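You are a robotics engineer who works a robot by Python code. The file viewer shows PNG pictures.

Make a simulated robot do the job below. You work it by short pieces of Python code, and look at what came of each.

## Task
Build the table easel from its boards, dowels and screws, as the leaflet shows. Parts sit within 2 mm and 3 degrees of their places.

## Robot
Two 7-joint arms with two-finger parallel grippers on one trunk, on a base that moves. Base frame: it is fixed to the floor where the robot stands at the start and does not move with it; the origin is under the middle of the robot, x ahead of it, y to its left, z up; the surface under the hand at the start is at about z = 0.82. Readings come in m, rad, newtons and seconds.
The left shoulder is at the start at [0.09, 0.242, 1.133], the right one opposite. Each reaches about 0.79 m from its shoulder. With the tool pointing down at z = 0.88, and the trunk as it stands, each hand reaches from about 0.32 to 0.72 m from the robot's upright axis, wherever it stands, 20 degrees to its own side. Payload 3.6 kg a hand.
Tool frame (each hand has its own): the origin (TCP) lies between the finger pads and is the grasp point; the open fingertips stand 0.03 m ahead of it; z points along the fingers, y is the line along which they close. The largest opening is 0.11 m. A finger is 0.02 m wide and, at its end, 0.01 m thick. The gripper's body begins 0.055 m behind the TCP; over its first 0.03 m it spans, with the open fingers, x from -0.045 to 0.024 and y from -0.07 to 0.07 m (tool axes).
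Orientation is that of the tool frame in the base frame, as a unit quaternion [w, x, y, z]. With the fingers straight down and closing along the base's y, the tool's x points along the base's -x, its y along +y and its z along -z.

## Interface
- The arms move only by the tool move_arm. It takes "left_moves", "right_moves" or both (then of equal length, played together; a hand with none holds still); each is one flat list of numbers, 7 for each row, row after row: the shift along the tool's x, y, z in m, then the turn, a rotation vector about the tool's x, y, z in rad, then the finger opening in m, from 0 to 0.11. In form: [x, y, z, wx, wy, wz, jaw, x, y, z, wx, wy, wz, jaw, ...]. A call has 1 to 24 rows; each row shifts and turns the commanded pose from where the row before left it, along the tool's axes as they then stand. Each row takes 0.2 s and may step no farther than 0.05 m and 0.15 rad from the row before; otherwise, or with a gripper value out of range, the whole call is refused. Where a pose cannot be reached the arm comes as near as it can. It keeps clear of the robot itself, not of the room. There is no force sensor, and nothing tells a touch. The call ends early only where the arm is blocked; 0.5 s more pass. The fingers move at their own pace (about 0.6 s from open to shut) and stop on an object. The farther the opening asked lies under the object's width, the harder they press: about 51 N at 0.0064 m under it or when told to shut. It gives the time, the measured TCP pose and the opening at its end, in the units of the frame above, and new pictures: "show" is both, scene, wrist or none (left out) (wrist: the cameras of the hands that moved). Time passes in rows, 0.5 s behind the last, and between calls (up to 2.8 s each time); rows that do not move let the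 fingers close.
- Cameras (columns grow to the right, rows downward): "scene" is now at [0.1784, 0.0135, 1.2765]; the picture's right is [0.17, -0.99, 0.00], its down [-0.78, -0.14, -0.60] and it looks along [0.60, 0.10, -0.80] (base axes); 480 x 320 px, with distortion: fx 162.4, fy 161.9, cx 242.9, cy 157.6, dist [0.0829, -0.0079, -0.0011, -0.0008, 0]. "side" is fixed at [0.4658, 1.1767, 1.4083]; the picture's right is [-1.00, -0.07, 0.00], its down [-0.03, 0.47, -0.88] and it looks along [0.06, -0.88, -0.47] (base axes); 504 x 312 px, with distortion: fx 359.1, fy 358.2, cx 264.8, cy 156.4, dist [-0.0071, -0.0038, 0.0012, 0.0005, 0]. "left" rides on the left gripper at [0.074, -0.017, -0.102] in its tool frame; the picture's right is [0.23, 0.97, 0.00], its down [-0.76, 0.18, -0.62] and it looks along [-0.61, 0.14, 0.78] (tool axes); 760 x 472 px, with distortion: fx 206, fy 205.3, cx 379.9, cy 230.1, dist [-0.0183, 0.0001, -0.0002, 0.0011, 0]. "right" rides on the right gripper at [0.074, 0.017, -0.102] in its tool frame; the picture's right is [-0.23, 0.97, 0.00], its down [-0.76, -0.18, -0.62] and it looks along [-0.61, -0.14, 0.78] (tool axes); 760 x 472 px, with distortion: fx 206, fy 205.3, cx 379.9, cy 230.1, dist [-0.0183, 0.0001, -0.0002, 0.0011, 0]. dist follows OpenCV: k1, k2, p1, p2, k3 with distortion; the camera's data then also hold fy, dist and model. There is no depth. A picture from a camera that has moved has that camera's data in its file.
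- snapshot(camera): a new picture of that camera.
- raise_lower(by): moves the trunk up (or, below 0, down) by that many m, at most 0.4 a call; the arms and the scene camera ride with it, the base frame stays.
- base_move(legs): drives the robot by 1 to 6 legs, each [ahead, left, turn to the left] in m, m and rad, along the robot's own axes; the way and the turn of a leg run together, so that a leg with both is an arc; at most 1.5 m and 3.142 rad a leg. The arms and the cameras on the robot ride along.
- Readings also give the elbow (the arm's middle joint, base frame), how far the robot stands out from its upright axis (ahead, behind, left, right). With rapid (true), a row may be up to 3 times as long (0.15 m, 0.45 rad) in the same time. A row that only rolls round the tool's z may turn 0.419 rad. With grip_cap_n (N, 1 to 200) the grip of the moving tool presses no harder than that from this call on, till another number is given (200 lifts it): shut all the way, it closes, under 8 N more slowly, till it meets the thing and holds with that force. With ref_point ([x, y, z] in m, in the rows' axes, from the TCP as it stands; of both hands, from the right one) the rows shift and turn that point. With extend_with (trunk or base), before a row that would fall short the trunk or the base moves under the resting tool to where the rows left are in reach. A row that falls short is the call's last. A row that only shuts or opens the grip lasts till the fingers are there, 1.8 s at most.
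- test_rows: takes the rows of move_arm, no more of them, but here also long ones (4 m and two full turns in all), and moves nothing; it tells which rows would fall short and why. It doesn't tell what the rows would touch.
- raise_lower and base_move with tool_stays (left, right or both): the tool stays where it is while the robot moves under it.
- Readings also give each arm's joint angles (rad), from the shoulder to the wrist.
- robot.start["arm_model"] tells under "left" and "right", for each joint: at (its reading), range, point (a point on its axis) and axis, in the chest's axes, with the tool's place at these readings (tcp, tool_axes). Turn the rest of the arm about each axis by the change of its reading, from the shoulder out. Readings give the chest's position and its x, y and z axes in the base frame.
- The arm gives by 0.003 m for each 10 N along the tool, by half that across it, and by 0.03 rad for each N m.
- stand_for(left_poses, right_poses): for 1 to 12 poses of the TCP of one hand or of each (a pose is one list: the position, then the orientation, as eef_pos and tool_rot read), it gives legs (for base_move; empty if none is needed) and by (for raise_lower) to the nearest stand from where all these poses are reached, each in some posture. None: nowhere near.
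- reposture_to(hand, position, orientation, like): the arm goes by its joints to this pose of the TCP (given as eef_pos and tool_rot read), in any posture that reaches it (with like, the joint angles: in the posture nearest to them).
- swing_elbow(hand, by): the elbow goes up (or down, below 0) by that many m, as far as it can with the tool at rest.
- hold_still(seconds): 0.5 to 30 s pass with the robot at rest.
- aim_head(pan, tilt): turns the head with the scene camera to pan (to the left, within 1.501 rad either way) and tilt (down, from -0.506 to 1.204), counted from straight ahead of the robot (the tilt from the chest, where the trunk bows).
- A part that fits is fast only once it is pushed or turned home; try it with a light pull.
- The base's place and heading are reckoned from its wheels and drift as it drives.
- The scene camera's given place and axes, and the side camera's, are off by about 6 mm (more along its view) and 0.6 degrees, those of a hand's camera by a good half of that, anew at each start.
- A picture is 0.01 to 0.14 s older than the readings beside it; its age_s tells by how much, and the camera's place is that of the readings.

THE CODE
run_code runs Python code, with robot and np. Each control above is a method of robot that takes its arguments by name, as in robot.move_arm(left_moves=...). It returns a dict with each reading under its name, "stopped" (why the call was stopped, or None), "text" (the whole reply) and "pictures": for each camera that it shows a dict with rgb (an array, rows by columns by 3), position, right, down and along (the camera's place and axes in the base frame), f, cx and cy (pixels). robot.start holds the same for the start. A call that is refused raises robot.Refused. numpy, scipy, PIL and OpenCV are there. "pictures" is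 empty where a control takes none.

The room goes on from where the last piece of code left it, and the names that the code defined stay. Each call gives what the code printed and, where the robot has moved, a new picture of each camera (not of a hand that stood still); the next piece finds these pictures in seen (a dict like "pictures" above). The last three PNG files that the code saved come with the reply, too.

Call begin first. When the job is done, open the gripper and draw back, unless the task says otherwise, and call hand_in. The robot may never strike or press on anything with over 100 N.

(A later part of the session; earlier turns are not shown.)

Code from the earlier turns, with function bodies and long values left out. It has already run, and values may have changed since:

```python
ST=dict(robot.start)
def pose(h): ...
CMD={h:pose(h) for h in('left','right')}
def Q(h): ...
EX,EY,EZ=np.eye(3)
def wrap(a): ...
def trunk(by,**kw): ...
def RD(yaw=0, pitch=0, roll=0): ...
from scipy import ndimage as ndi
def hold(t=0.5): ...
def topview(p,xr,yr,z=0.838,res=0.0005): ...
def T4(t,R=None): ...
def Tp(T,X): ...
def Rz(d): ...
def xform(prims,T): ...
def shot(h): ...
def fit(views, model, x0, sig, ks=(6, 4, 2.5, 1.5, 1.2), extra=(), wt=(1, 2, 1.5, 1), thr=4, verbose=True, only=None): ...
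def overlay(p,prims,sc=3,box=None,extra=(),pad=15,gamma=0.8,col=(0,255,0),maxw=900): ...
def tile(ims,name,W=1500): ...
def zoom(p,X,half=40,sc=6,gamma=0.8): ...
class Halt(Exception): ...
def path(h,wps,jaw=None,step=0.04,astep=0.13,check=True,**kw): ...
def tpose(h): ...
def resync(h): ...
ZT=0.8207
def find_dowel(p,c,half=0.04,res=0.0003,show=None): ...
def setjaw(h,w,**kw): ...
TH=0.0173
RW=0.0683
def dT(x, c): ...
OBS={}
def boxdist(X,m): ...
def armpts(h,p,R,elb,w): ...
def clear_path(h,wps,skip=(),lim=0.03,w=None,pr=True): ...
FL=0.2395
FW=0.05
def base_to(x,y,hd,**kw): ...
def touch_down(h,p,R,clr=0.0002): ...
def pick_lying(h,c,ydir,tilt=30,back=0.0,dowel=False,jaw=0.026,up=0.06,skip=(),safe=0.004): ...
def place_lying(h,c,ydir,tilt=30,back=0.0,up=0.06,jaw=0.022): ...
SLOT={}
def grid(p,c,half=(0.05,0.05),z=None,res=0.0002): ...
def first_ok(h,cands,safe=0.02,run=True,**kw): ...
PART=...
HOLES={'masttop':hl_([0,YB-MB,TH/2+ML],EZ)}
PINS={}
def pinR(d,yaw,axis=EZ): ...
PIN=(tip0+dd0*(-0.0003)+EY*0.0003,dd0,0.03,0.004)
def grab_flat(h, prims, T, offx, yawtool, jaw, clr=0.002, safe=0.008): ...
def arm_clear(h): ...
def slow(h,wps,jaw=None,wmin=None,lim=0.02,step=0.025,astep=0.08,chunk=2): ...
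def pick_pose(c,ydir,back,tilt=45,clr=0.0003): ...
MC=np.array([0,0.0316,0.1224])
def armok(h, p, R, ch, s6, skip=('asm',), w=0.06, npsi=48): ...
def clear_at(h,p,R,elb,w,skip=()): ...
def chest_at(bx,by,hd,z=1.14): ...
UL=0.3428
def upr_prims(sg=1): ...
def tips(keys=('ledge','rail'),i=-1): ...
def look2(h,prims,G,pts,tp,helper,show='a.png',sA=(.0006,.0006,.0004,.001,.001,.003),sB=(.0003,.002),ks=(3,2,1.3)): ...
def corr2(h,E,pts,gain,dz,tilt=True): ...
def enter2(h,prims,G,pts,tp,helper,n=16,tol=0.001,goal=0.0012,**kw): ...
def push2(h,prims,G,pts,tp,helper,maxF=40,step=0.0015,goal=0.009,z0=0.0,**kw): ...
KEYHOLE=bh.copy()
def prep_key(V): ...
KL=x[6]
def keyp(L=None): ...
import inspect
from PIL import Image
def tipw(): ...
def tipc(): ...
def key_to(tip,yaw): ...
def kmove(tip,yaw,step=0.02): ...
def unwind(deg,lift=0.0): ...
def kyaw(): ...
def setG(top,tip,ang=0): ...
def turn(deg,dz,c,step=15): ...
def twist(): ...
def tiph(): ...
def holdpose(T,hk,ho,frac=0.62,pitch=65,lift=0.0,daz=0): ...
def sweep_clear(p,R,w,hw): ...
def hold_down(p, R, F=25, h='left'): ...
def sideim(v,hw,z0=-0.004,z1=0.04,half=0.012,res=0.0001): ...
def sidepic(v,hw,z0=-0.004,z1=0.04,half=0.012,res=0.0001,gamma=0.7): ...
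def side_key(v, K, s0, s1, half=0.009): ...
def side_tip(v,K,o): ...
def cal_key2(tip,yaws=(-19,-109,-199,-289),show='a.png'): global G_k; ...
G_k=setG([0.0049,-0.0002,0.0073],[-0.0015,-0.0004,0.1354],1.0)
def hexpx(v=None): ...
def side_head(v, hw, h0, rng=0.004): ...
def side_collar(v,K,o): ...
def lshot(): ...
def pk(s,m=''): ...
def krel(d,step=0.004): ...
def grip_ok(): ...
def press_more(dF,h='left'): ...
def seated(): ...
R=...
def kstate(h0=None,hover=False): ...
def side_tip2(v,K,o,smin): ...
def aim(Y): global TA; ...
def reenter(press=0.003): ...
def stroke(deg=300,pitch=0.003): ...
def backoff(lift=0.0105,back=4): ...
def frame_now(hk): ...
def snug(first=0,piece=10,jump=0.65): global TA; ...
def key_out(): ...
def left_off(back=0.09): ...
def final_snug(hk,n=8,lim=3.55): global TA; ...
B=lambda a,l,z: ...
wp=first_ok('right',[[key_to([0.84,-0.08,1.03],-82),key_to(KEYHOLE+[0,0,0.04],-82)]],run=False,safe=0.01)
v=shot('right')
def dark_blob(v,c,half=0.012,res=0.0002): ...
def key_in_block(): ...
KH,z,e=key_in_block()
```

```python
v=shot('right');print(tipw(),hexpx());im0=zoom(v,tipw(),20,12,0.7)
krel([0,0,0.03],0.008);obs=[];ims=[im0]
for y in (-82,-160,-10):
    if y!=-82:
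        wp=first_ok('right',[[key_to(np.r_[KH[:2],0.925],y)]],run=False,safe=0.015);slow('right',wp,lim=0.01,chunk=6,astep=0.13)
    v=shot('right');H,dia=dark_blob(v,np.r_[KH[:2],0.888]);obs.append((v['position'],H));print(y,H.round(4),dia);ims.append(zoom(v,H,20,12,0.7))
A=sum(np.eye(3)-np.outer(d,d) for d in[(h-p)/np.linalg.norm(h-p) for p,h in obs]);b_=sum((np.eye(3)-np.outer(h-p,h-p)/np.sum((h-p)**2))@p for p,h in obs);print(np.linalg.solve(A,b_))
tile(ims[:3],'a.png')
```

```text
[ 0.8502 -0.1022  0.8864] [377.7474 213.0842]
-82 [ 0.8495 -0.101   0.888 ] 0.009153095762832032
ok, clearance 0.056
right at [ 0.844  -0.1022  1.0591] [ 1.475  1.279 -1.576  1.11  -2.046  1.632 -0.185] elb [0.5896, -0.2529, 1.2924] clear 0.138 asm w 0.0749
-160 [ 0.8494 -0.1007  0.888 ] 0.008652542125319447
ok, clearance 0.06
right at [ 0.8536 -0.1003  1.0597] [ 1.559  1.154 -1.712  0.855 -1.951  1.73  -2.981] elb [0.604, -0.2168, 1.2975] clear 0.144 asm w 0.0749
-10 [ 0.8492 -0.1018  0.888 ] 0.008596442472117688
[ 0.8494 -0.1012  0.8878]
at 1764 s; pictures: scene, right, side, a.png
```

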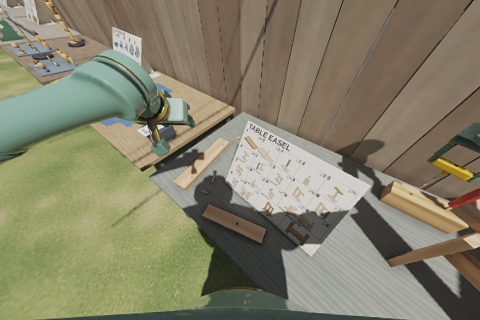

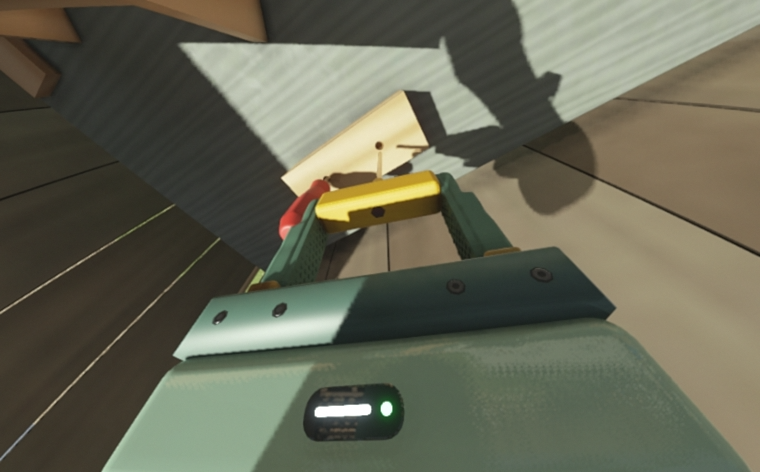

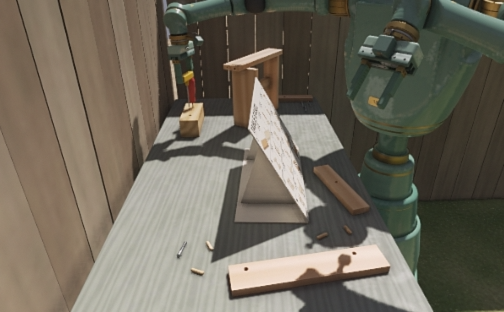

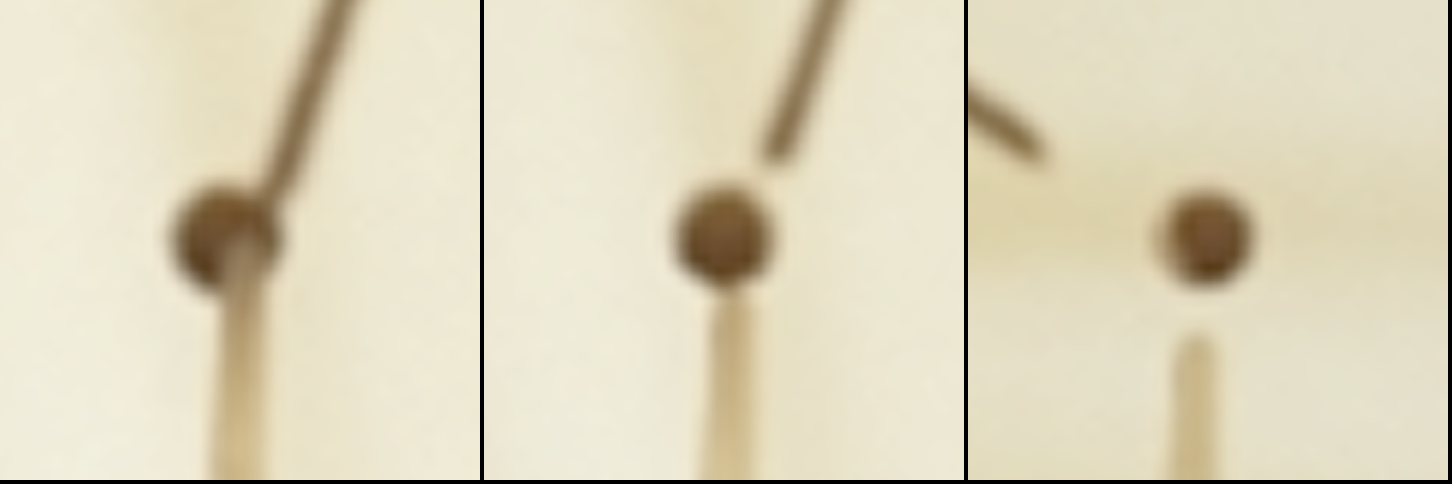

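```python
KEYHOLE=np.array([0.8494,-0.1012,0.8878])
def own_fit(sig=(.0007,.0003,.002,.003,.01,.01),show='b.png'):
    v=shot('right');prep_key([v]);Tt=T4(*v['T']);c=np.array([0,0,0.017])
    x=fit([v],lambda x,iv:xform(keyp(),Tt@dT(x,c)@G_k),np.zeros(6),sig,ks=(4,2.5,1.5,1.2),wt=(1,2,1,3),verbose=False);G=dT(x,c)@G_k
    print('  key fit',(x*1000).round(1),'tip',(Tp(G,[0,0,-KL])*1000).round(1),'top',(G[:3,3]*1000).round(1),'hex',hexpx(v))
    if show: Image.fromarray(np.hstack([overlay(v,xform(keyp(),Tt@g),sc=5,box=(310,135,450,240)) for g in(G_k,G)])).save(show)
    return G
G3=own_fit()
v=shot('right');Image.fromarray(overlay(v,xform(keyp(),T4(*v['T'])@G_k),sc=16,box=(365,140,395,170))).save('a.png')
```

```text
key fit [-0.4  0.1 -0.8 -2.8  7.8  7.7] tip [ -0.9   0.  134.6] top [ 4.5 -0.1  6.5] hex [377.6296 211.9259]
at 1764 s; pictures: b.png, a.png
```

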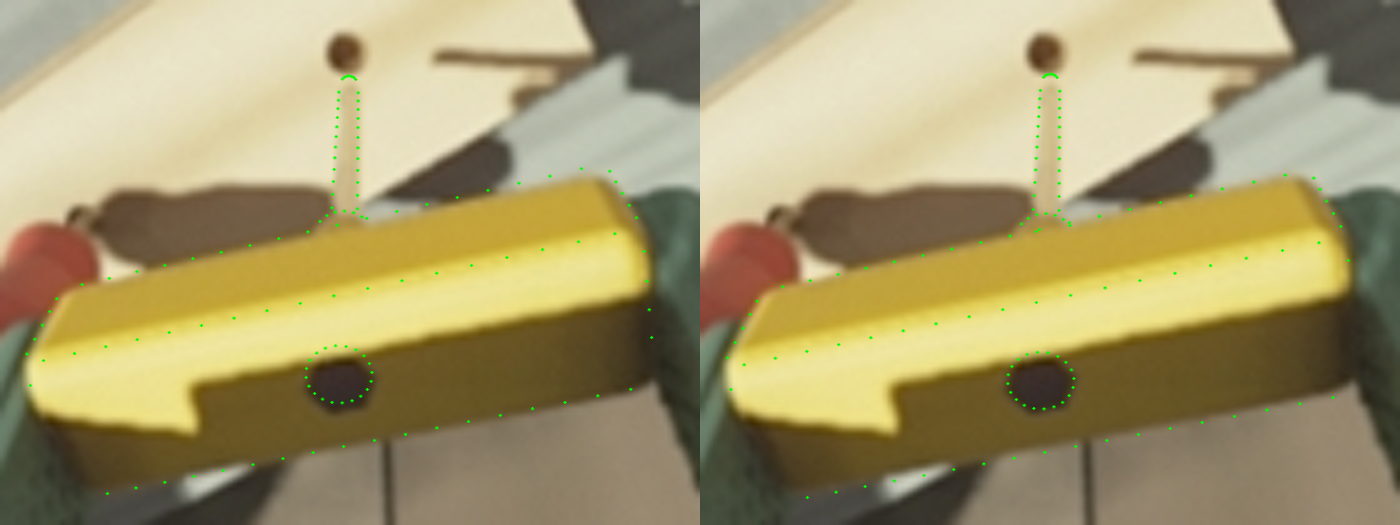

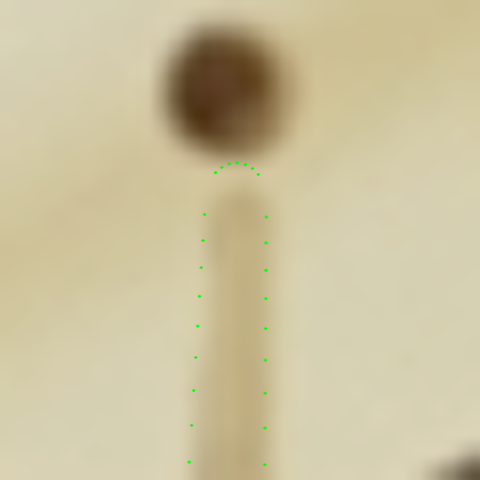

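```python
G_k=setG([0.0045,-0.0001,0.0065],[-0.0027,-0.0002,0.1345],1.0)
def key_in_block():
    H=KEYHOLE.copy();b=np.zeros(3);bs=[]
    for hgt in (0.03,0.02):
        kmove(H+[0,0,hgt]+b,-82);v=shot('right');H,dia=dark_blob(v,H);tip=Tp(T4(*v['T'])@G_k,[0,0,-KL]);bs.append(tipc()-tip+H);b=tipc()-tip;print('hole',H.round(4),'dia %.1f'%(dia*1000),'tip-hole',((tip-H)*1000).round(1))
    A=np.mean(bs,0);b=A-H;log=[]
    for z in (0.003,-0.002,-0.005,-0.010,-0.018,-0.028,-0.04,-0.05,-0.055,-0.058,-0.061,-0.064):
        kmove(A+[0,0,z],-82,step=0.005);e=tipw()-(tipc()-b);log.append((z,(e*1000).round(1).tolist()))
        if e[2]>0.002: break
    print(log);return H,z,e
wp=first_ok('right',[[key_to(KEYHOLE+[0,0,0.035],-82)]],run=False,safe=0.015);slow('right',wp,lim=0.01,chunk=6,astep=0.13)
KH,z,e=key_in_block()
```

```text
ok, clearance 0.065
right at [ 0.8497 -0.1052  1.0578] [ 1.543  1.241 -1.672  0.995 -1.937  1.642 -1.644] elb [0.5945, -0.2449, 1.2942] clear 0.140 asm w 0.0749
hole [ 0.8488 -0.1016  0.8878] dia 9.0 tip-hole [ 1.7  1.5 30.2]
hole [ 0.8492 -0.1008  0.8878] dia 9.1 tip-hole [-0.  -0.7 19.8]
[(0.003, [0.1, -1.1, -0.5]), (-0.002, [-0.9, -1.4, 0.5]), (-0.005, [-0.9, -1.2, 3.5])]
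at 1770 s; pictures: scene, right, side
```

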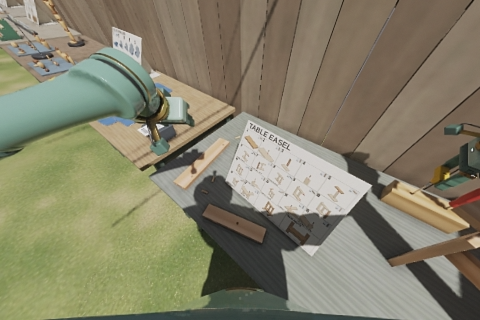

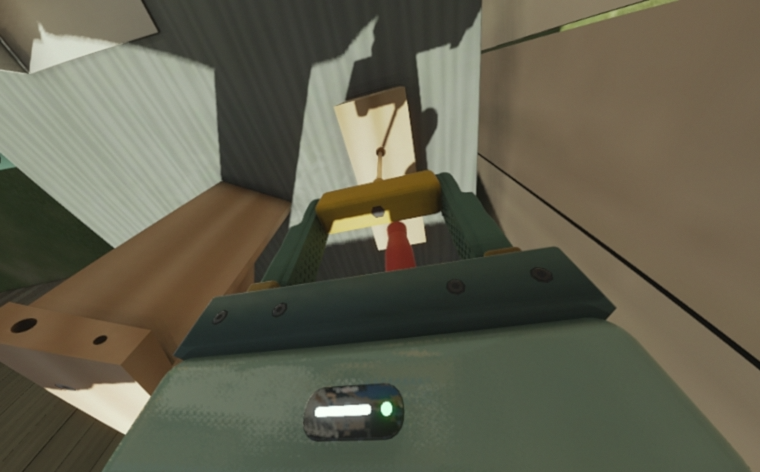

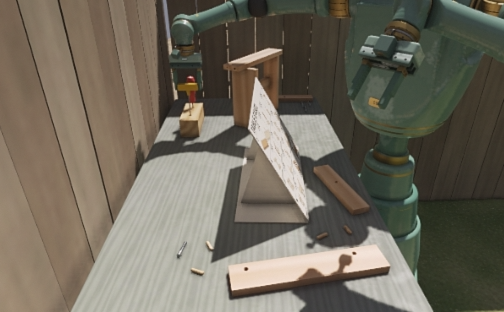

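```python
v=shot('right');ims=[overlay(v,[('hole',KH,EZ,0.0044)],sc=16,box=(365,137,395,167))]
def drop_in(H,e):
    for att in range(5):
        krel([0,0,0.006 if att or e[2]>0 else 0]);v=shot('right');tip=Tp(T4(*v['T'])@G_k,[0,0,-KL]);d=(H-tip)*[1,1,0]*0.5-np.r_[e[:2],0]*0.5+np.array([0,0.0004,0]);p0,R0=CMD['right']
        path('right',[(p0+d,R0),(p0+d,R0),(p0+d-[0,0,tip[2]-H[2]+0.0055],R0,None,0.003)],check=False,quiet=True);e=tipw()-(H-[0,0,0.0055]);print(att,(d*1000).round(1),(e*1000).round(1));ims.append(overlay(shot('right'),[('hole',KH,EZ,0.0044)],sc=16,box=(365,137,395,167)))
        if e[2]<0.002: return True
    return False
ok=drop_in(KH,e);tile(ims[-3:],'a.png')
```

```text
0 [1.6 1.3 0. ] [0.6 1.  0.2]
at 1772 s; pictures: scene, right, side, a.png
```

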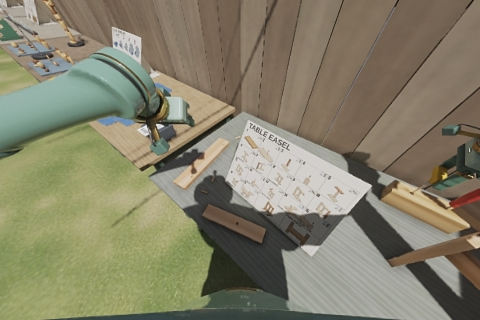

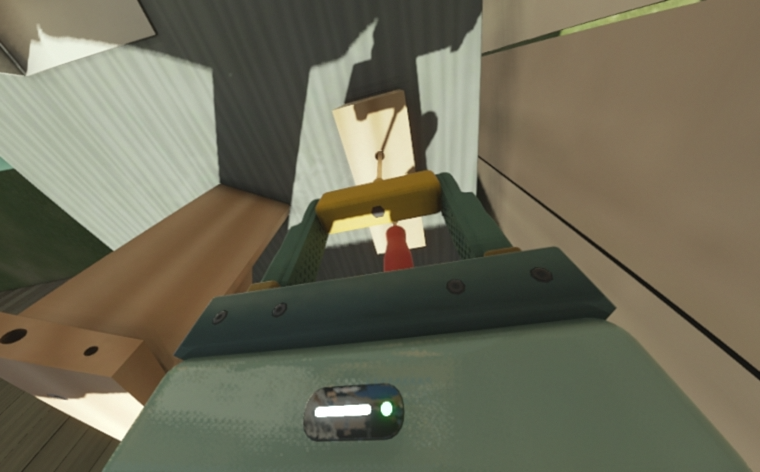

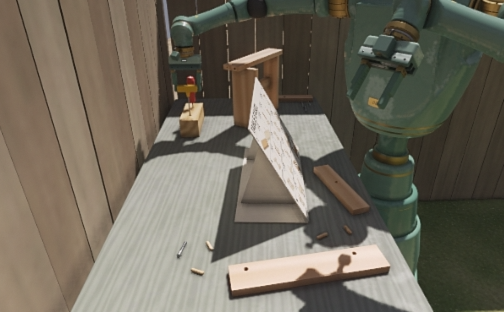

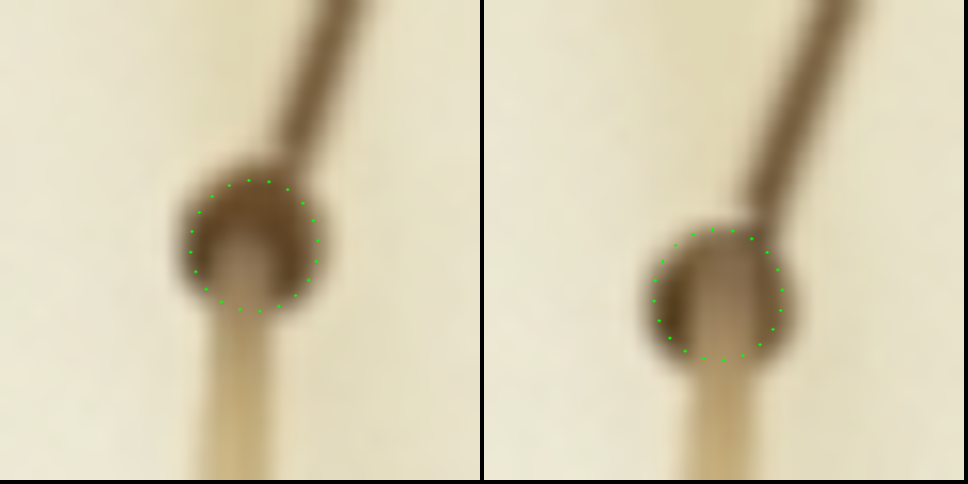

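```python
def key_down():
    b=tipw()-tipc();log=[]
    for dz in (0.006,0.01,0.012,0.012,0.008,0.004,0.003,0.003,0.003):
        krel([0,0,-dz],0.006);t=tipw();e=t-tipc()-b;log.append((round(t[2],4),(e*1000).round(1).tolist()))
        if e[2]>0.002: break
    print(log);return t,e
t,e=key_down()
if t[2]<0.835:
    krel([0,0,max(0,e[2])*0.8]);KEY_PUT=(*tpose('right'),list(ST['robot x, y, heading']),G_k.copy());setjaw('right',0.082);setjaw('right',0.1);krel([0,0,0.07],0.02)
    v=shot('right');Image.fromarray(overlay(v,xform(keyp(),T4(*KEY_PUT[:2])@G_k),sc=5,maxw=700)).save('a.png');print(KEY_PUT)
```

```text
[(np.float64(0.8763), [1.4, 0.2, -0.3]), (np.float64(0.8664), [-0.1, -0.4, -0.1]), (np.float64(0.8555), [-0.2, 0.7, 1.0]), (np.float64(0.8427), [-0.7, 0.2, 0.2]), (np.float64(0.8344), [-1.5, -1.7, -0.2]), (np.float64(0.8303), [-1.0, -1.1, -0.2]), (np.float64(0.8277), [-0.8, -0.8, 0.1]), (np.float64(0.827), [-1.0, -0.1, 2.4])]
(array([ 0.8493, -0.1048,  0.9618]), array([[-0.1369,  0.9906, -0.003 ],
       [ 0.9891,  0.1369,  0.0546],
       [ 0.0545,  0.0045, -0.9985]]), [0.0944, -0.009, 0.824], array([[ 0.0174,  0.9983,  0.0562,  0.0045],
       [ 0.9998, -0.0174,  0.0008, -0.0001],
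       [ 0.0018,  0.0561, -0.9984,  0.0065],
       [ 0.    ,  0.    ,  0.    ,  1.    ]]))
at 1780 s; pictures: scene, right, side, a.png
```

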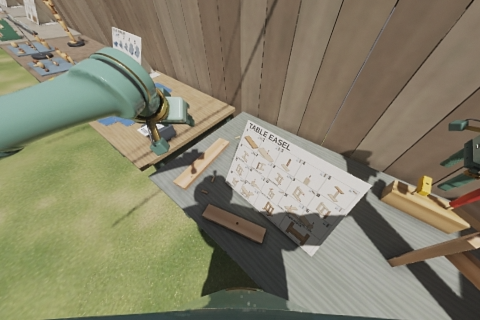

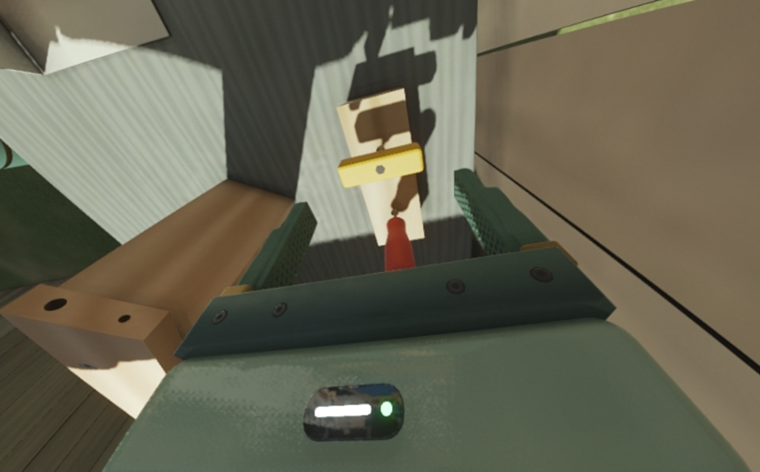

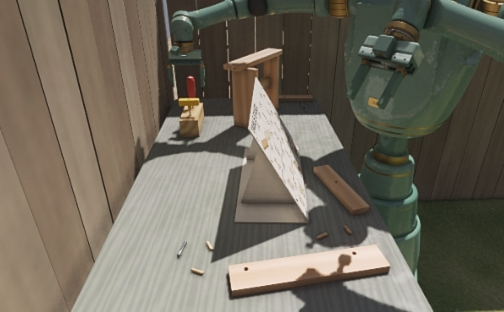

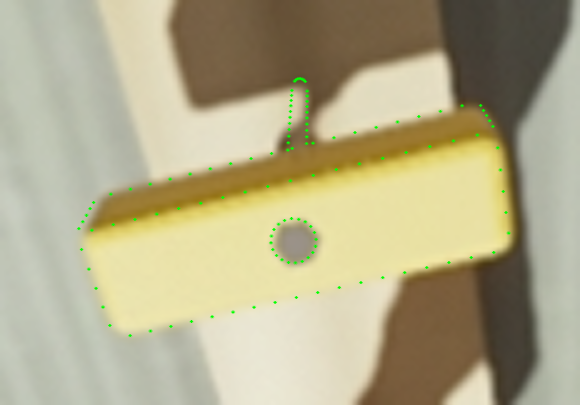

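```python
wp=first_ok('right',[[([0.82,-0.07,1.15],RD(-60,0)),([0.74,-0.03,1.25],RD(-30,10))]],run=False,safe=0.01);slow('right',wp,lim=0.01,chunk=4,step=0.04)
print(SLOT)
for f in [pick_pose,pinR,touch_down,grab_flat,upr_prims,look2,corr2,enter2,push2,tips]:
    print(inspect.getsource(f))
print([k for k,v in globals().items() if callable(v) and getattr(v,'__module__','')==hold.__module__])
```

```text
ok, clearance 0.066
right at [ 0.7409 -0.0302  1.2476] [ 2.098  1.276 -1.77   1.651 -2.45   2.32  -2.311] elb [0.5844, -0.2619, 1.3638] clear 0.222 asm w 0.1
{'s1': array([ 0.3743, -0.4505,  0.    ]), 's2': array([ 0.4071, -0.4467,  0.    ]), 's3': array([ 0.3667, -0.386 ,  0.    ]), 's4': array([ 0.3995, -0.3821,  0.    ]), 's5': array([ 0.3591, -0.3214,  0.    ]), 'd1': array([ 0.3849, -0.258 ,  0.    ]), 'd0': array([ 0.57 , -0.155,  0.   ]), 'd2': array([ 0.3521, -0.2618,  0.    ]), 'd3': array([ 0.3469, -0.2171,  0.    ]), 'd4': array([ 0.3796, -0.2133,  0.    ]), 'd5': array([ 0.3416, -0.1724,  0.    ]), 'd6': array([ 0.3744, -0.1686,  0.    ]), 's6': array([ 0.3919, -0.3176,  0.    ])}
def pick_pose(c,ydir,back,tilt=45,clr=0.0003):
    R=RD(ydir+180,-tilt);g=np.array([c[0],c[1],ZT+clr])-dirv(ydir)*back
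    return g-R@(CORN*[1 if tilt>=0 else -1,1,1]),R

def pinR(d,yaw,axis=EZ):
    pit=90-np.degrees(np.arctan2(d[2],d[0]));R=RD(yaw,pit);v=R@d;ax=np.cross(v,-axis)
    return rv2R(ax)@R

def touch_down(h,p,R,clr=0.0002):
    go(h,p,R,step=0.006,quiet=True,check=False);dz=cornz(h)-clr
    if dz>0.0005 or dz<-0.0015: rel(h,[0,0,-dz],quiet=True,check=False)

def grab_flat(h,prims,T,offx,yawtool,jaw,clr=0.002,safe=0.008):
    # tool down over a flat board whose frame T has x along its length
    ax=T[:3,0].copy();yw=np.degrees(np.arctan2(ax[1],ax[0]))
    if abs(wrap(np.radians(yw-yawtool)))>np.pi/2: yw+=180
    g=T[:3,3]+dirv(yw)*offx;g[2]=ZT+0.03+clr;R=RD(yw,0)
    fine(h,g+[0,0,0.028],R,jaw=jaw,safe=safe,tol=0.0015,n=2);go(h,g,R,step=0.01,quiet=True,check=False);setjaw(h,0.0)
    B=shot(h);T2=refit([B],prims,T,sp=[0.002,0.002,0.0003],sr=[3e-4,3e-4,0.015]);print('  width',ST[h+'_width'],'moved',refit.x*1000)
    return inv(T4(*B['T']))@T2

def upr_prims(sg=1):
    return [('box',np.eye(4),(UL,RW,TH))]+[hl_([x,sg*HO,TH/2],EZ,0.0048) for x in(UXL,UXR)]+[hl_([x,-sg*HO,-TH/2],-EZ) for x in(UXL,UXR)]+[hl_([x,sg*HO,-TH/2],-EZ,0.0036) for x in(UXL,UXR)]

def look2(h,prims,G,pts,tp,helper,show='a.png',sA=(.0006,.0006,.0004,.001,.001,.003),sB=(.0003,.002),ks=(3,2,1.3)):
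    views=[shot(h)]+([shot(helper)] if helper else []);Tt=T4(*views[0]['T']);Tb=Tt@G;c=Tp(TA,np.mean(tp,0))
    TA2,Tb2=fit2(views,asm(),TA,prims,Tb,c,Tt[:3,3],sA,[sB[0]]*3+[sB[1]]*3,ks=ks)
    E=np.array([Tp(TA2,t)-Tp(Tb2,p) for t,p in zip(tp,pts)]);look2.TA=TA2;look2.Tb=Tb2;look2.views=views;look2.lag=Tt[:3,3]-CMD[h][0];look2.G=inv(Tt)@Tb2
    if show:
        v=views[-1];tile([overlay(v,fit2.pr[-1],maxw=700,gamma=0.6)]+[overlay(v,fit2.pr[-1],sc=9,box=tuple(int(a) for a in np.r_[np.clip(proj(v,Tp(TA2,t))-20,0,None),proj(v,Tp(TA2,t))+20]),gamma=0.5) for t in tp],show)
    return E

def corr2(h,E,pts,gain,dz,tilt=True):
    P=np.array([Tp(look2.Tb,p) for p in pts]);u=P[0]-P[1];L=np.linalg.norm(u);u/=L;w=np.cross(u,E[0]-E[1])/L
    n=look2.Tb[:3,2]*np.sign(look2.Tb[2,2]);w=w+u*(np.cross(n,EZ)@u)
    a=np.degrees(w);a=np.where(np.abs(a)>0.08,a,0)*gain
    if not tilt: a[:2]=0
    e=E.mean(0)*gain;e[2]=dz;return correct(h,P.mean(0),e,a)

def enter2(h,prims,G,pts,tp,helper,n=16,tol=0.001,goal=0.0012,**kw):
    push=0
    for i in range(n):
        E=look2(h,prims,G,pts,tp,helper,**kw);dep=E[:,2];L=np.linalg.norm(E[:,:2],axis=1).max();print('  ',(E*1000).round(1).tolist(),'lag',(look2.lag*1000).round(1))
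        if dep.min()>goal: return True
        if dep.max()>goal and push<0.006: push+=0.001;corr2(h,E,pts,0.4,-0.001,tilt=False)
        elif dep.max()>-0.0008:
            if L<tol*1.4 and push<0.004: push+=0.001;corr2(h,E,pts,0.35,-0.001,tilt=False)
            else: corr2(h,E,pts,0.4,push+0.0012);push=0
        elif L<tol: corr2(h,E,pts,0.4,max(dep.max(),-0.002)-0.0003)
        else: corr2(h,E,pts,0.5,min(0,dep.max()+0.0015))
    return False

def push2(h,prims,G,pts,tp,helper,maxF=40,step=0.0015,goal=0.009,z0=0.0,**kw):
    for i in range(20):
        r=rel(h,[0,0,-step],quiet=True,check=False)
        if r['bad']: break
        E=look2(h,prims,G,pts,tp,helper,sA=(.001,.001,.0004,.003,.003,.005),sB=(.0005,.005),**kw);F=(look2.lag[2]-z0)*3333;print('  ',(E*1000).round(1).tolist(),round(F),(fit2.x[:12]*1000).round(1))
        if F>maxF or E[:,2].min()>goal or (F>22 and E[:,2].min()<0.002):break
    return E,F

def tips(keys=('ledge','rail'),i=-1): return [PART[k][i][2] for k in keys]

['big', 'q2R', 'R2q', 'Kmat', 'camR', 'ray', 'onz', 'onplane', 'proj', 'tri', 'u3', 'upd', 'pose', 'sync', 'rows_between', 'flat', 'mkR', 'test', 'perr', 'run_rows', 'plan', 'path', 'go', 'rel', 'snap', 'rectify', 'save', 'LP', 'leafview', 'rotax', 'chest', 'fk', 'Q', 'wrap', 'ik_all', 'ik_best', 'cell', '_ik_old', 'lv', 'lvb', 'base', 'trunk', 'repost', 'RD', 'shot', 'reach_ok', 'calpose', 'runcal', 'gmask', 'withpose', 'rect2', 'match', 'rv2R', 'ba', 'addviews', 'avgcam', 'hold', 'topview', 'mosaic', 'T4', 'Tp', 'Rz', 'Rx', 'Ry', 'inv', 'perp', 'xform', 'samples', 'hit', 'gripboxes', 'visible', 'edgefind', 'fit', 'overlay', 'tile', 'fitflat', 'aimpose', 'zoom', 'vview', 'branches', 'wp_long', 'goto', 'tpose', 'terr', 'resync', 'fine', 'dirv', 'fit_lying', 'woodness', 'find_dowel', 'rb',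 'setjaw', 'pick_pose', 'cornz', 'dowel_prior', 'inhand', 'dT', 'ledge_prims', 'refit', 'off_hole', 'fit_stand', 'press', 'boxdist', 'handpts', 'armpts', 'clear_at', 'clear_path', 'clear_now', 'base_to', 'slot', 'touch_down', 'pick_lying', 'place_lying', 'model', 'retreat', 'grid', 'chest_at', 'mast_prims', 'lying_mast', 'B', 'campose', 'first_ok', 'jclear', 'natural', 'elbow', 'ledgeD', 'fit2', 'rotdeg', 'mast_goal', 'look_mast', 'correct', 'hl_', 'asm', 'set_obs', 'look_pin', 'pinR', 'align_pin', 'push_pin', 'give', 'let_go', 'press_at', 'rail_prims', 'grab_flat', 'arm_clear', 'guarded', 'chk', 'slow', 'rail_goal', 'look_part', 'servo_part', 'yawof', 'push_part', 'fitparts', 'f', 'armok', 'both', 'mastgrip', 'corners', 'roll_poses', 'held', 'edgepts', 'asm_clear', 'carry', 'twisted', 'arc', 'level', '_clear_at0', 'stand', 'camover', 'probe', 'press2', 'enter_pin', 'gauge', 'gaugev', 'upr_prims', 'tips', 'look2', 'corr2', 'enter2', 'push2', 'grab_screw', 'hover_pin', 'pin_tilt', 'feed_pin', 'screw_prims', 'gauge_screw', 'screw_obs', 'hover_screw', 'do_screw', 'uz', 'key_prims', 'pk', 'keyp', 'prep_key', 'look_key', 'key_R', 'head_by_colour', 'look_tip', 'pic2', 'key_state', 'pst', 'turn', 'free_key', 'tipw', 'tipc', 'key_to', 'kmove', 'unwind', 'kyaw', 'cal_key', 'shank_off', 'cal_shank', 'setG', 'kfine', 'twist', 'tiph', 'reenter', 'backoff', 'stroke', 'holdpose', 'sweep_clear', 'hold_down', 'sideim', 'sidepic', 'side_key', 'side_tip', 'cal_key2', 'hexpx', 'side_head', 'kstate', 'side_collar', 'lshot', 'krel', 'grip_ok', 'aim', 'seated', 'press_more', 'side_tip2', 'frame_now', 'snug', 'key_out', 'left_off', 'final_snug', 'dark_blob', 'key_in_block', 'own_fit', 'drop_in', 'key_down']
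at 1784 s; pictures: scene, right, side
```

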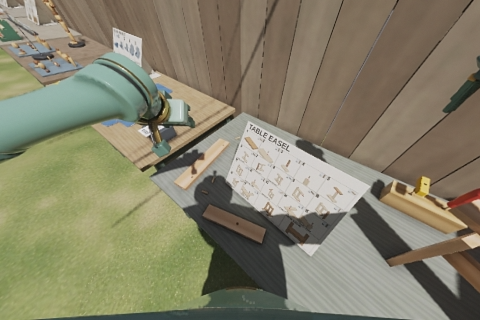

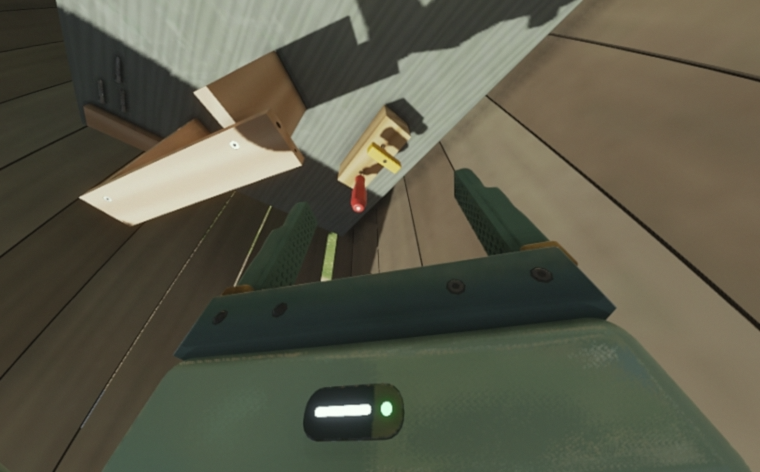

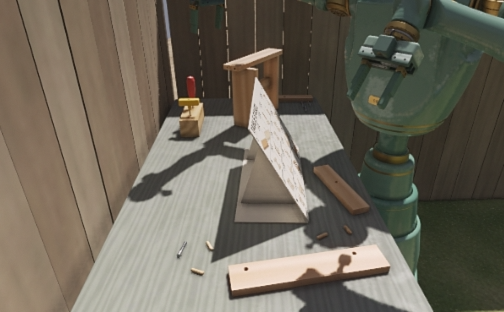

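```python
im=Image.open('leaflet.png');print(im.size);im.save('a.png')
print({k:(v[1].round(4),v[2].round(3),v[3]) for k,v in HOLES.items()});print({k:[(m[0],np.round(m[1][:3,3],4) if m[0]=='box' else np.round(m[1],4),m[2] if m[0]=='box' else np.round(m[2],4)) for m in v] for k,v in PART.items()},PINS,MC)
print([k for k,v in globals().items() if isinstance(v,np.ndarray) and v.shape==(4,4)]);print(PIN)
```

```text
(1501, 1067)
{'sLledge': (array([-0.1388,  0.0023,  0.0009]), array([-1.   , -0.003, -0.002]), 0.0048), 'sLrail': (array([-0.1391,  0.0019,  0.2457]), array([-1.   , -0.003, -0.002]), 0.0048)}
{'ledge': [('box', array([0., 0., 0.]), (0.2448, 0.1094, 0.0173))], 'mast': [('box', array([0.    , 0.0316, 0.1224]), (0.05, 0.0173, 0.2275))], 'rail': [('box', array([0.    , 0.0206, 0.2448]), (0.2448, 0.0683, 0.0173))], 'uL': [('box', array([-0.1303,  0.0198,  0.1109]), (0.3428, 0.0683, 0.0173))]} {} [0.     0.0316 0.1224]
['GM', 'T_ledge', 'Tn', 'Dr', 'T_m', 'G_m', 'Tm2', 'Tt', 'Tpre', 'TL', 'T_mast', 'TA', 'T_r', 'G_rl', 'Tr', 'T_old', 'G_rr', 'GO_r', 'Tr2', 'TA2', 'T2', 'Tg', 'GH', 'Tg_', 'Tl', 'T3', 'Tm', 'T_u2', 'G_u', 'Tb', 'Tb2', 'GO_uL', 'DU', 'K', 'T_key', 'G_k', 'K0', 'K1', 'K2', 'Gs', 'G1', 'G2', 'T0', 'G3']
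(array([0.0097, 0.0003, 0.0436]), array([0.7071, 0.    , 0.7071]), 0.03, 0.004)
at 1784 s; pictures: a.png
```

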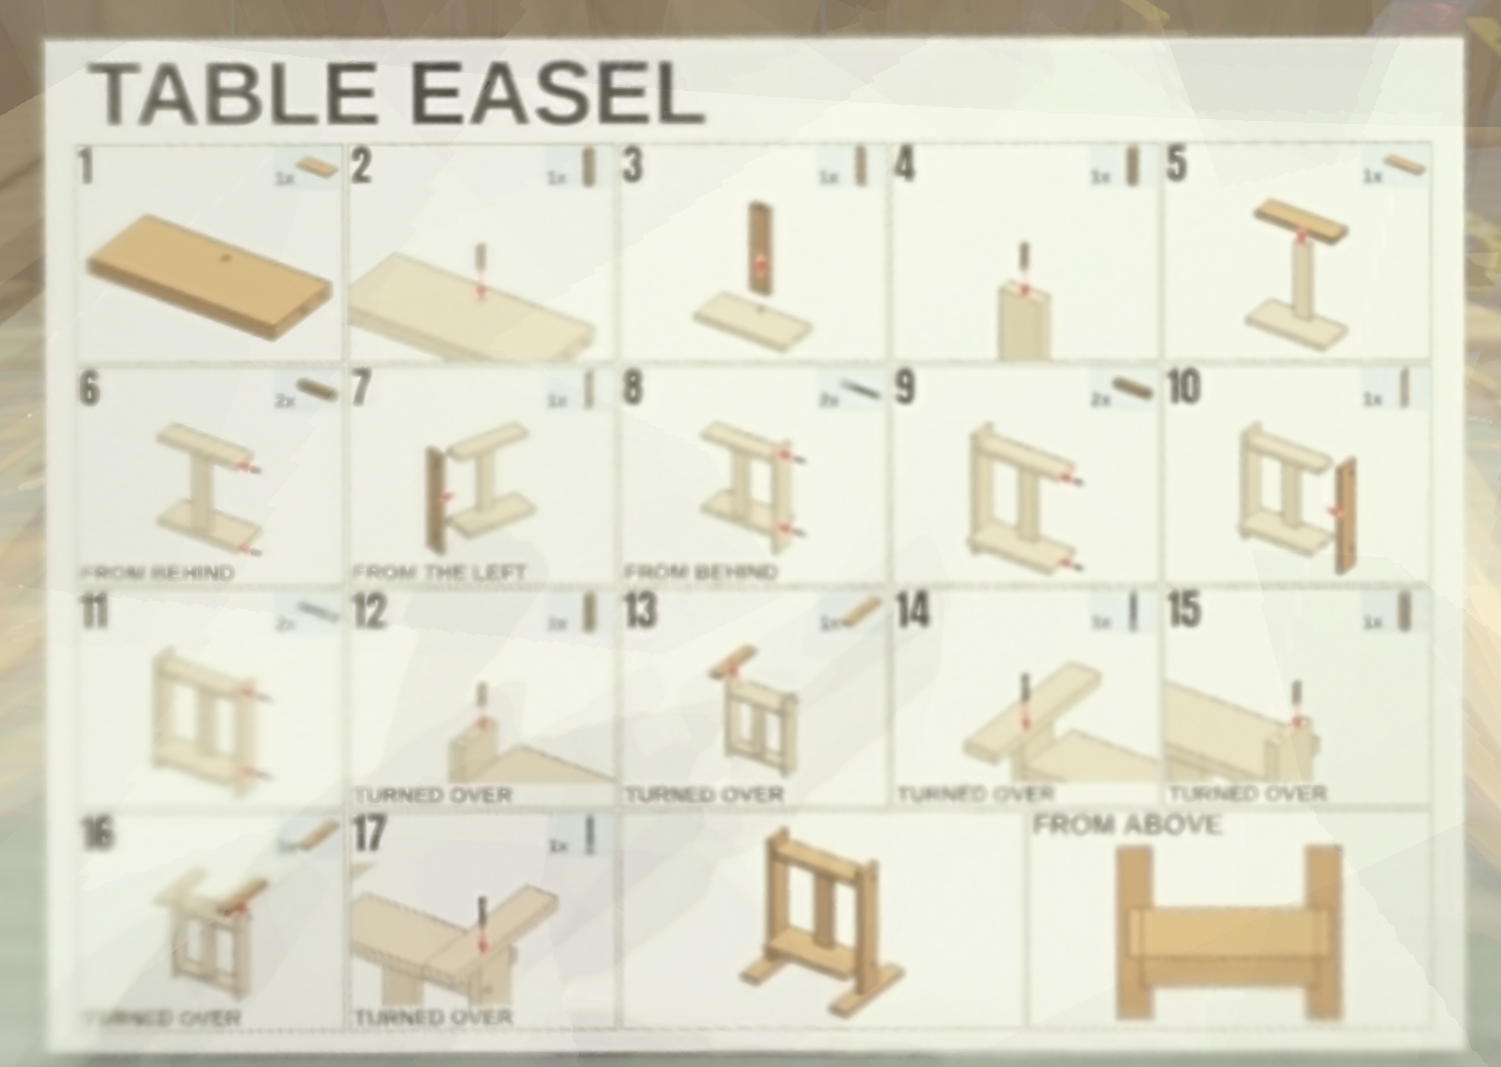

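```python
def BB(a,l,z):
    bx,by,bh=ST['robot x, y, heading'];return np.array([bx,by,0])+Rz(np.degrees(bh))@np.array([a,l,z])
def hd_(): return np.degrees(ST['robot x, y, heading'][2])
wp=first_ok('right',[[(BB(0.48,-0.25,1.28),RD(hd_()-20,30))]],run=False,safe=0.01);slow('right',wp,lim=0.01,chunk=4,step=0.04)
trunk(1.25-ST['chest position'][2]);resync('left');resync('right');print(pose('left')[0],pose('right')[0],Q('left'))
print({k:[(np.round(m[1][:3,3],3),np.round(m[2],3)) for m in v] for k,v in OBS.items() if k in('leaflet','table2','fenceR','fenceB','foot1')})
wp=first_ok('left',[[([0.30,0.47,1.08],RD(70,10)),([0.32,0.48,0.95],RD(70,0))],[([0.30,0.47,1.08],RD(20,10)),([0.32,0.48,0.95],RD(20,0))]],run=False,safe=0.01);slow('left',wp,lim=0.01,chunk=4,step=0.04)
v=shot('left');Image.fromarray(grid(v,[0.34,0.47],half=(0.1,0.1),res=0.0003)).save('a.png');print(find_dowel(v,[0.31,0.465]),find_dowel(v,[0.37,0.49]))
```

```text
ok, clearance 0.157
right at [0.6038 0.1749 1.2779] [ 2.033  0.873 -1.637  1.997 -2.414  1.991 -2.365] elb [0.5972, -0.1416, 1.3998] clear 0.261 asm w 0.1
chest [0.1167, 0.0187, 1.2496] [-0.363, 0.4] None {}
[0.2944 0.4698 1.1267] [0.6038 0.1751 1.2146] [ 1.485  0.822 -1.279  2.238  1.531 -1.976  1.963]
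{'leaflet': [(array([0.49 , 0.231, 0.959]), array([0.428, 0.306, 0.006])), (array([0.512, 0.238, 0.871]), array([0.15, 0.29, 0.1 ])), (array([0.532, 0.238, 0.971]), array([0.06, 0.29, 0.12]))], 'fenceR': [(array([ 0.206, -0.86 ,  1.   ]), array([3. , 0.1, 2. ]))], 'table2': [(array([0.469, 1.307, 0.821]), array([0.7 , 1.  , 0.12]))], 'foot1': [(array([ 0.475, -0.518,  0.829]), array([0.24 , 0.05 , 0.017]))], 'fenceB': [(array([1.1, 0.1, 1.2]), array([0.1, 3. , 2. ]))]}
ok, clearance 0.085
left at [0.3216 0.4799 0.9471] [ 1.304  0.552 -1.379  1.515  1.869 -1.883  1.937] elb [0.0317, 0.4887, 1.155] clear 0.175 leaflet w 0.0605
(array([0.2994, 0.4571]), np.float64(113.13176461318834), 30.7, 219) (array([0.3651, 0.4857]), np.float64(36.2831654703017), 28.6, 192)
at 1795 s; pictures: scene, right, left, side, a.png
```

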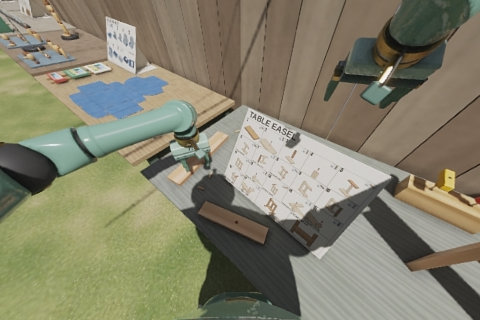

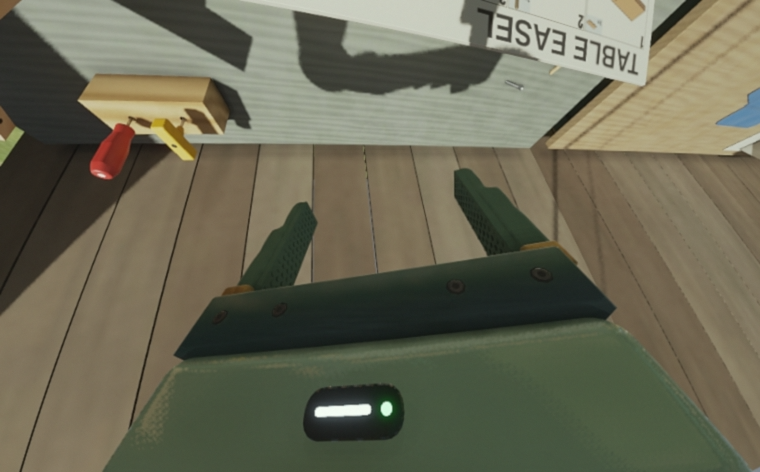

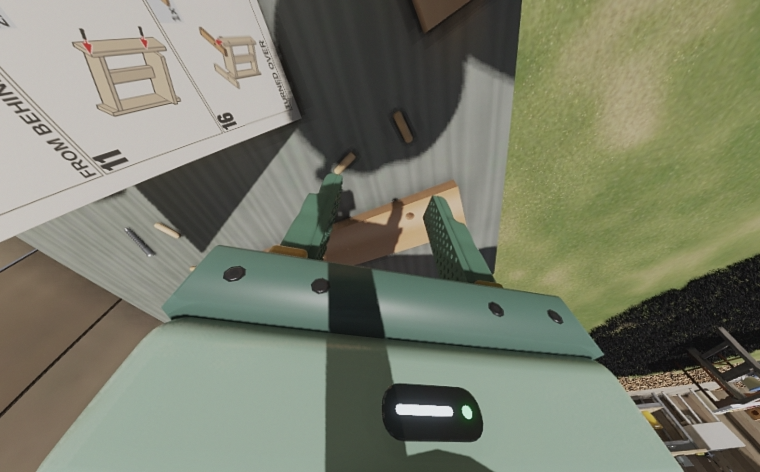

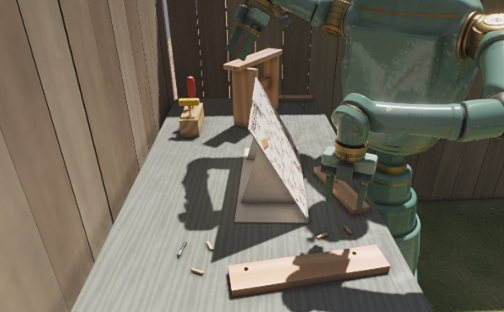

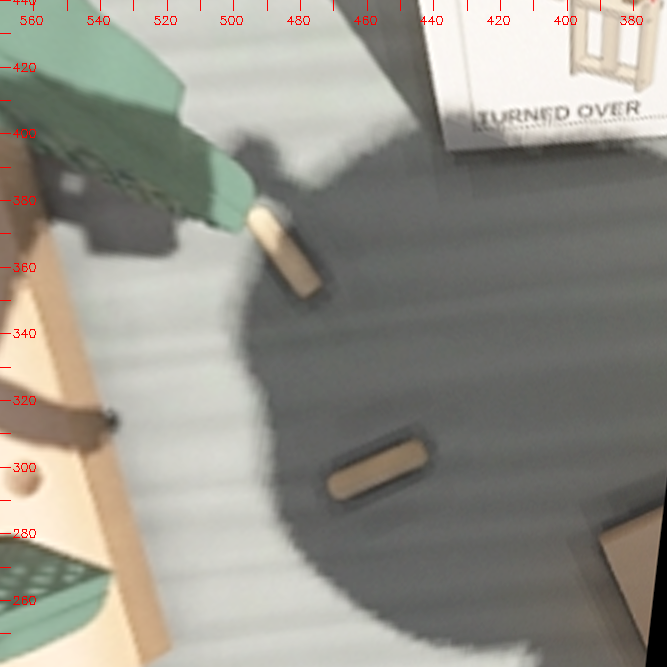

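```python
def drive(x,y,hd,extra=None,lim=0.03,**kw):
    bx,by,bh=ST['robot x, y, heading'];bh=np.degrees(bh);P=[];r=[]
    for h in('left','right'):
        X,rr,_=armpts(h,*pose(h),np.array(ST[h+'_elbow']),ST[h+'_width']);P.append(X);r.append(rr)
    if extra is not None: P.append(extra);r.append(np.zeros(len(extra)))
    P=np.vstack(P)-[bx,by,0];r=np.concatenate(r);dh=np.degrees(wrap(np.radians(hd-bh)));worst=(9,'')
    S=[(bx+(x-bx)*t,by+(y-by)*t,0) for t in np.linspace(0,1,10)]+[(x,y,dh*t) for t in np.linspace(0,1,16)]
    for a,b,c in S:
        X=P@Rz(c).T+[a,b,0]
        for k,bs in OBS.items():
            worst=min(worst,(float((np.min([boxdist(X,m) for m in bs if m[0]=='box'],0)-r).min()),k))
    print('  drive clearance %.3f %s'%worst)
    if worst[0]<lim: raise Halt('drive too near')
    return base_to(x,y,hd,**kw)
def move(h,cands,safe=0.012,lim=0.01,jaw=None,**kw):
    wp=first_ok(h,cands,run=False,safe=safe,**kw);slow(h,wp,lim=lim,chunk=4,step=0.04,astep=0.13,jaw=jaw)
OBS['u1']=[('box',T4([0.4106,0.599,ZT+TH/2],Rz(15.3)),(UL,RW,TH))];OBS['foot2']=[('box',T4([0.3117,0.2704,ZT+TH/2],Rz(-67.1)),(FL,FW,TH))]
ims=pick_lying('left',[0.2994,0.4571],113.1-180,tilt=-14,back=-0.007,dowel=True);tile(ims,'a.png')
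move('left',[[([0.27,0.44,1.05],RD(90,14)),(BB(0.44,0.15,1.19),RD(hd_()-20,25))]])
drive(0.06,-0.1,-20)
```

```text
dowel (array([0.2998, 0.4567]), np.float64(112.50941023247405), 32.8, 233)
  picked, width 0.006 0.006
ok, clearance 0.094
left at [0.2802 0.4181 1.1877] [ 1.625  0.773 -1.096  2.178  2.143 -2.135  1.733] elb [-0.0255, 0.5111, 1.2469] clear 0.388 leaflet w 0.006
  drive clearance 0.083 leaflet
base [0.0604, -0.0998, -0.391] None {}
at 1810 s; pictures: scene, right, left, side, a.png
```

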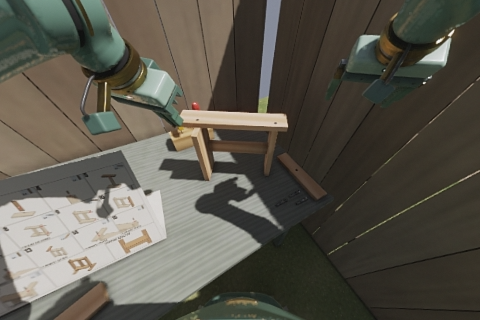

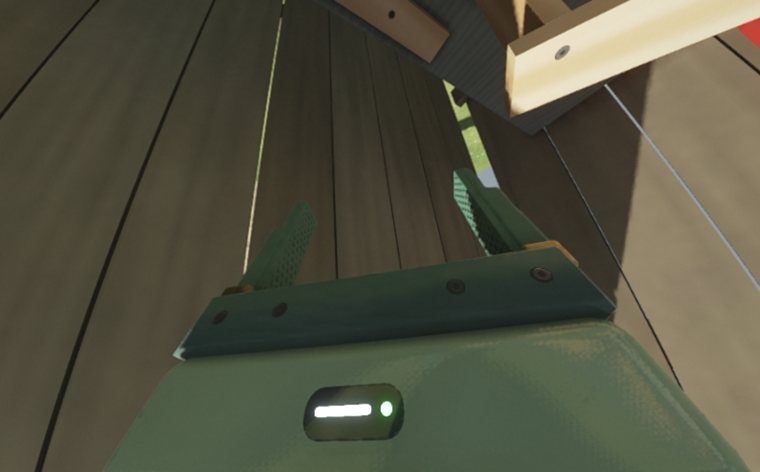

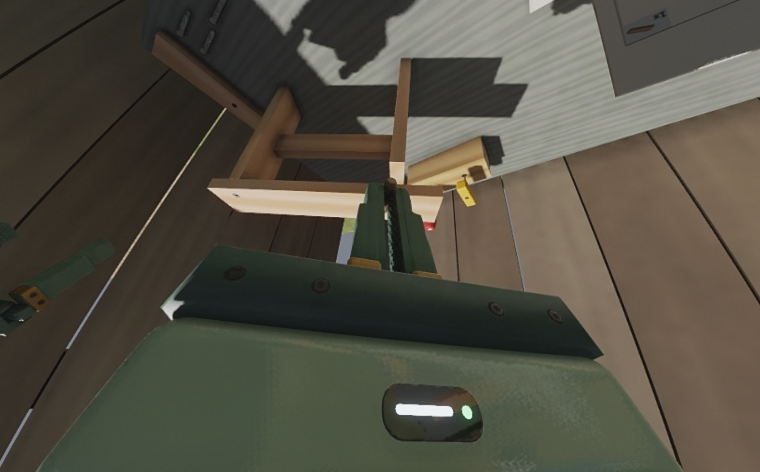

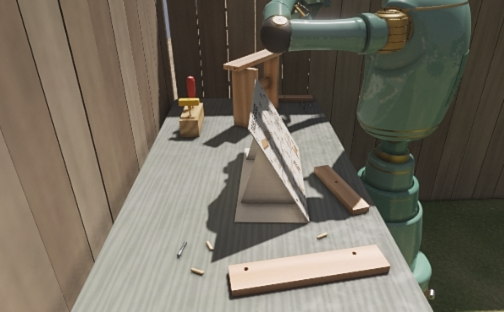

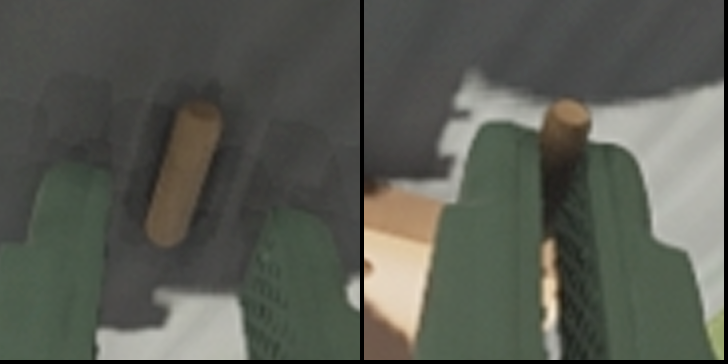

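```python
def to_slot(name,**kw):
    c=SLOT[name];p,R=pick_pose(c,96.7,-0.007,-14)
    move('left',[[([0.43,-0.15,1.12],RD(-60,18)),(p+[0,0,0.06],R)],[(p+[0,0,0.15],R),(p+[0,0,0.06],R)]])
    ims=place_lying('left',c,96.7,tilt=-14,back=-0.007,**kw)
    move('left',[[([0.43,-0.15,1.10],RD(-60,18)),(BB(0.44,0.15,1.19),RD(hd_()-20,25))]]);return ims
ims=to_slot('d4')
drive(0.094,-0.009,47)
p,R=pick_pose([0.3651,0.4857],36.3+180,-0.007,-14);print(R)
for yd in (216.3,36.3):
    p,R=pick_pose([0.3651,0.4857],yd,-0.007,-14);print(yd,{k:round(v[0],3) for k,v in clear_at('left',p,R,None,0.026).items() if v[0]<0.05})
tile(ims,'a.png')
```

```text
clear 0.001
clear 0.001
Traceback (most recent call last):
  File "code263", line 6, in <module>
    ims=to_slot('d4')
  File "code263", line 3, in to_slot
    move('left',[[([0.43,-0.15,1.12],RD(-60,18)),(p+[0,0,0.06],R)],[(p+[0,0,0.15],R),(p+[0,0,0.06],R)]])
    ~~~~^^^^^^^^^^^^^^^^^^^^^^^^^^^^^^^^^^^^^^^^^^^^^^^^^^^^^^^^^^^^^^^^^^^^^^^^^^^^^^^^^^^^^^^^^^^^^^^^
  File "code262", line 16, in move
    wp=first_ok(h,cands,run=False,safe=safe,**kw);slow(h,wp,lim=lim,chunk=4,step=0.04,astep=0.13,jaw=jaw)
  File "code76", line 17, in first_ok
    raise Halt('no way')
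Halt: no way
at 1810 s; pictures: none, as the robot has not moved
```

```python
p,R=pick_pose(SLOT['d4'],96.7,-0.007,-14)
clear_path('left',[([0.43,-0.15,1.12],RD(-60,18)),(p+[0,0,0.06],R)],lim=0.05);print(pose('left')[0],Q('left'),ST['left_elbow'],p)
for hd in(-22,-35,-45):
    print(hd,armok('left',p,R,chest_at(0.06,-0.13,hd,1.25),-1,skip=()))
```

```text
near {'leaflet': (0.001, 'fore', [0.39, -0.2, 0.94])}
[ 0.5217 -0.1242  1.1898] [ 1.625  0.771 -1.096  2.178  2.143 -2.135  1.735] [0.5052, 0.1946, 1.2478] [ 0.379  -0.2083  0.8524]
-22 (0.86, 0.46, np.float64(0.063), array([ 0.4,  0.4, -0.9,  2.1,  1.2, -2. ,  0.7]), array([0.33, 0.11, 0.97]))
-35 (0.69, 0.29, np.float64(0.077), array([-0.1, -0. , -0.3,  2.2,  0.9, -2.3,  0.3]), array([0.2 , 0.05, 0.94]))
-45 (0.57, 0.17, np.float64(0.07), array([-0.1,  0.4, -0.4,  2.3,  1. , -2.1,  0.7]), array([0.32, 0.11, 0.96]))
at 1810 s; pictures: none, as the robot has not moved
```

```python
drive(0.035,-0.17,-20)
ims=to_slot('d4');tile(ims,'a.png')
```

```text
drive clearance 0.067 fenceR
base [0.0317, -0.176, -0.35] None {}
ok, clearance 0.041
left at [ 0.3766 -0.21    0.9134] [ 0.813  0.614 -1.204  2.222  1.459 -1.922  0.902] elb [0.3968, 0.1196, 1.0474] clear 0.053 leaflet w 0.006
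ok, clearance 0.046
left at [ 0.4973 -0.1867  1.1903] [ 1.642  0.74  -1.11   2.145  2.155 -2.143  1.735] elb [0.4677, 0.1294, 1.25] clear 0.127 leaflet w 0.0221
at 1823 s; pictures: scene, right, left, side, a.png
```

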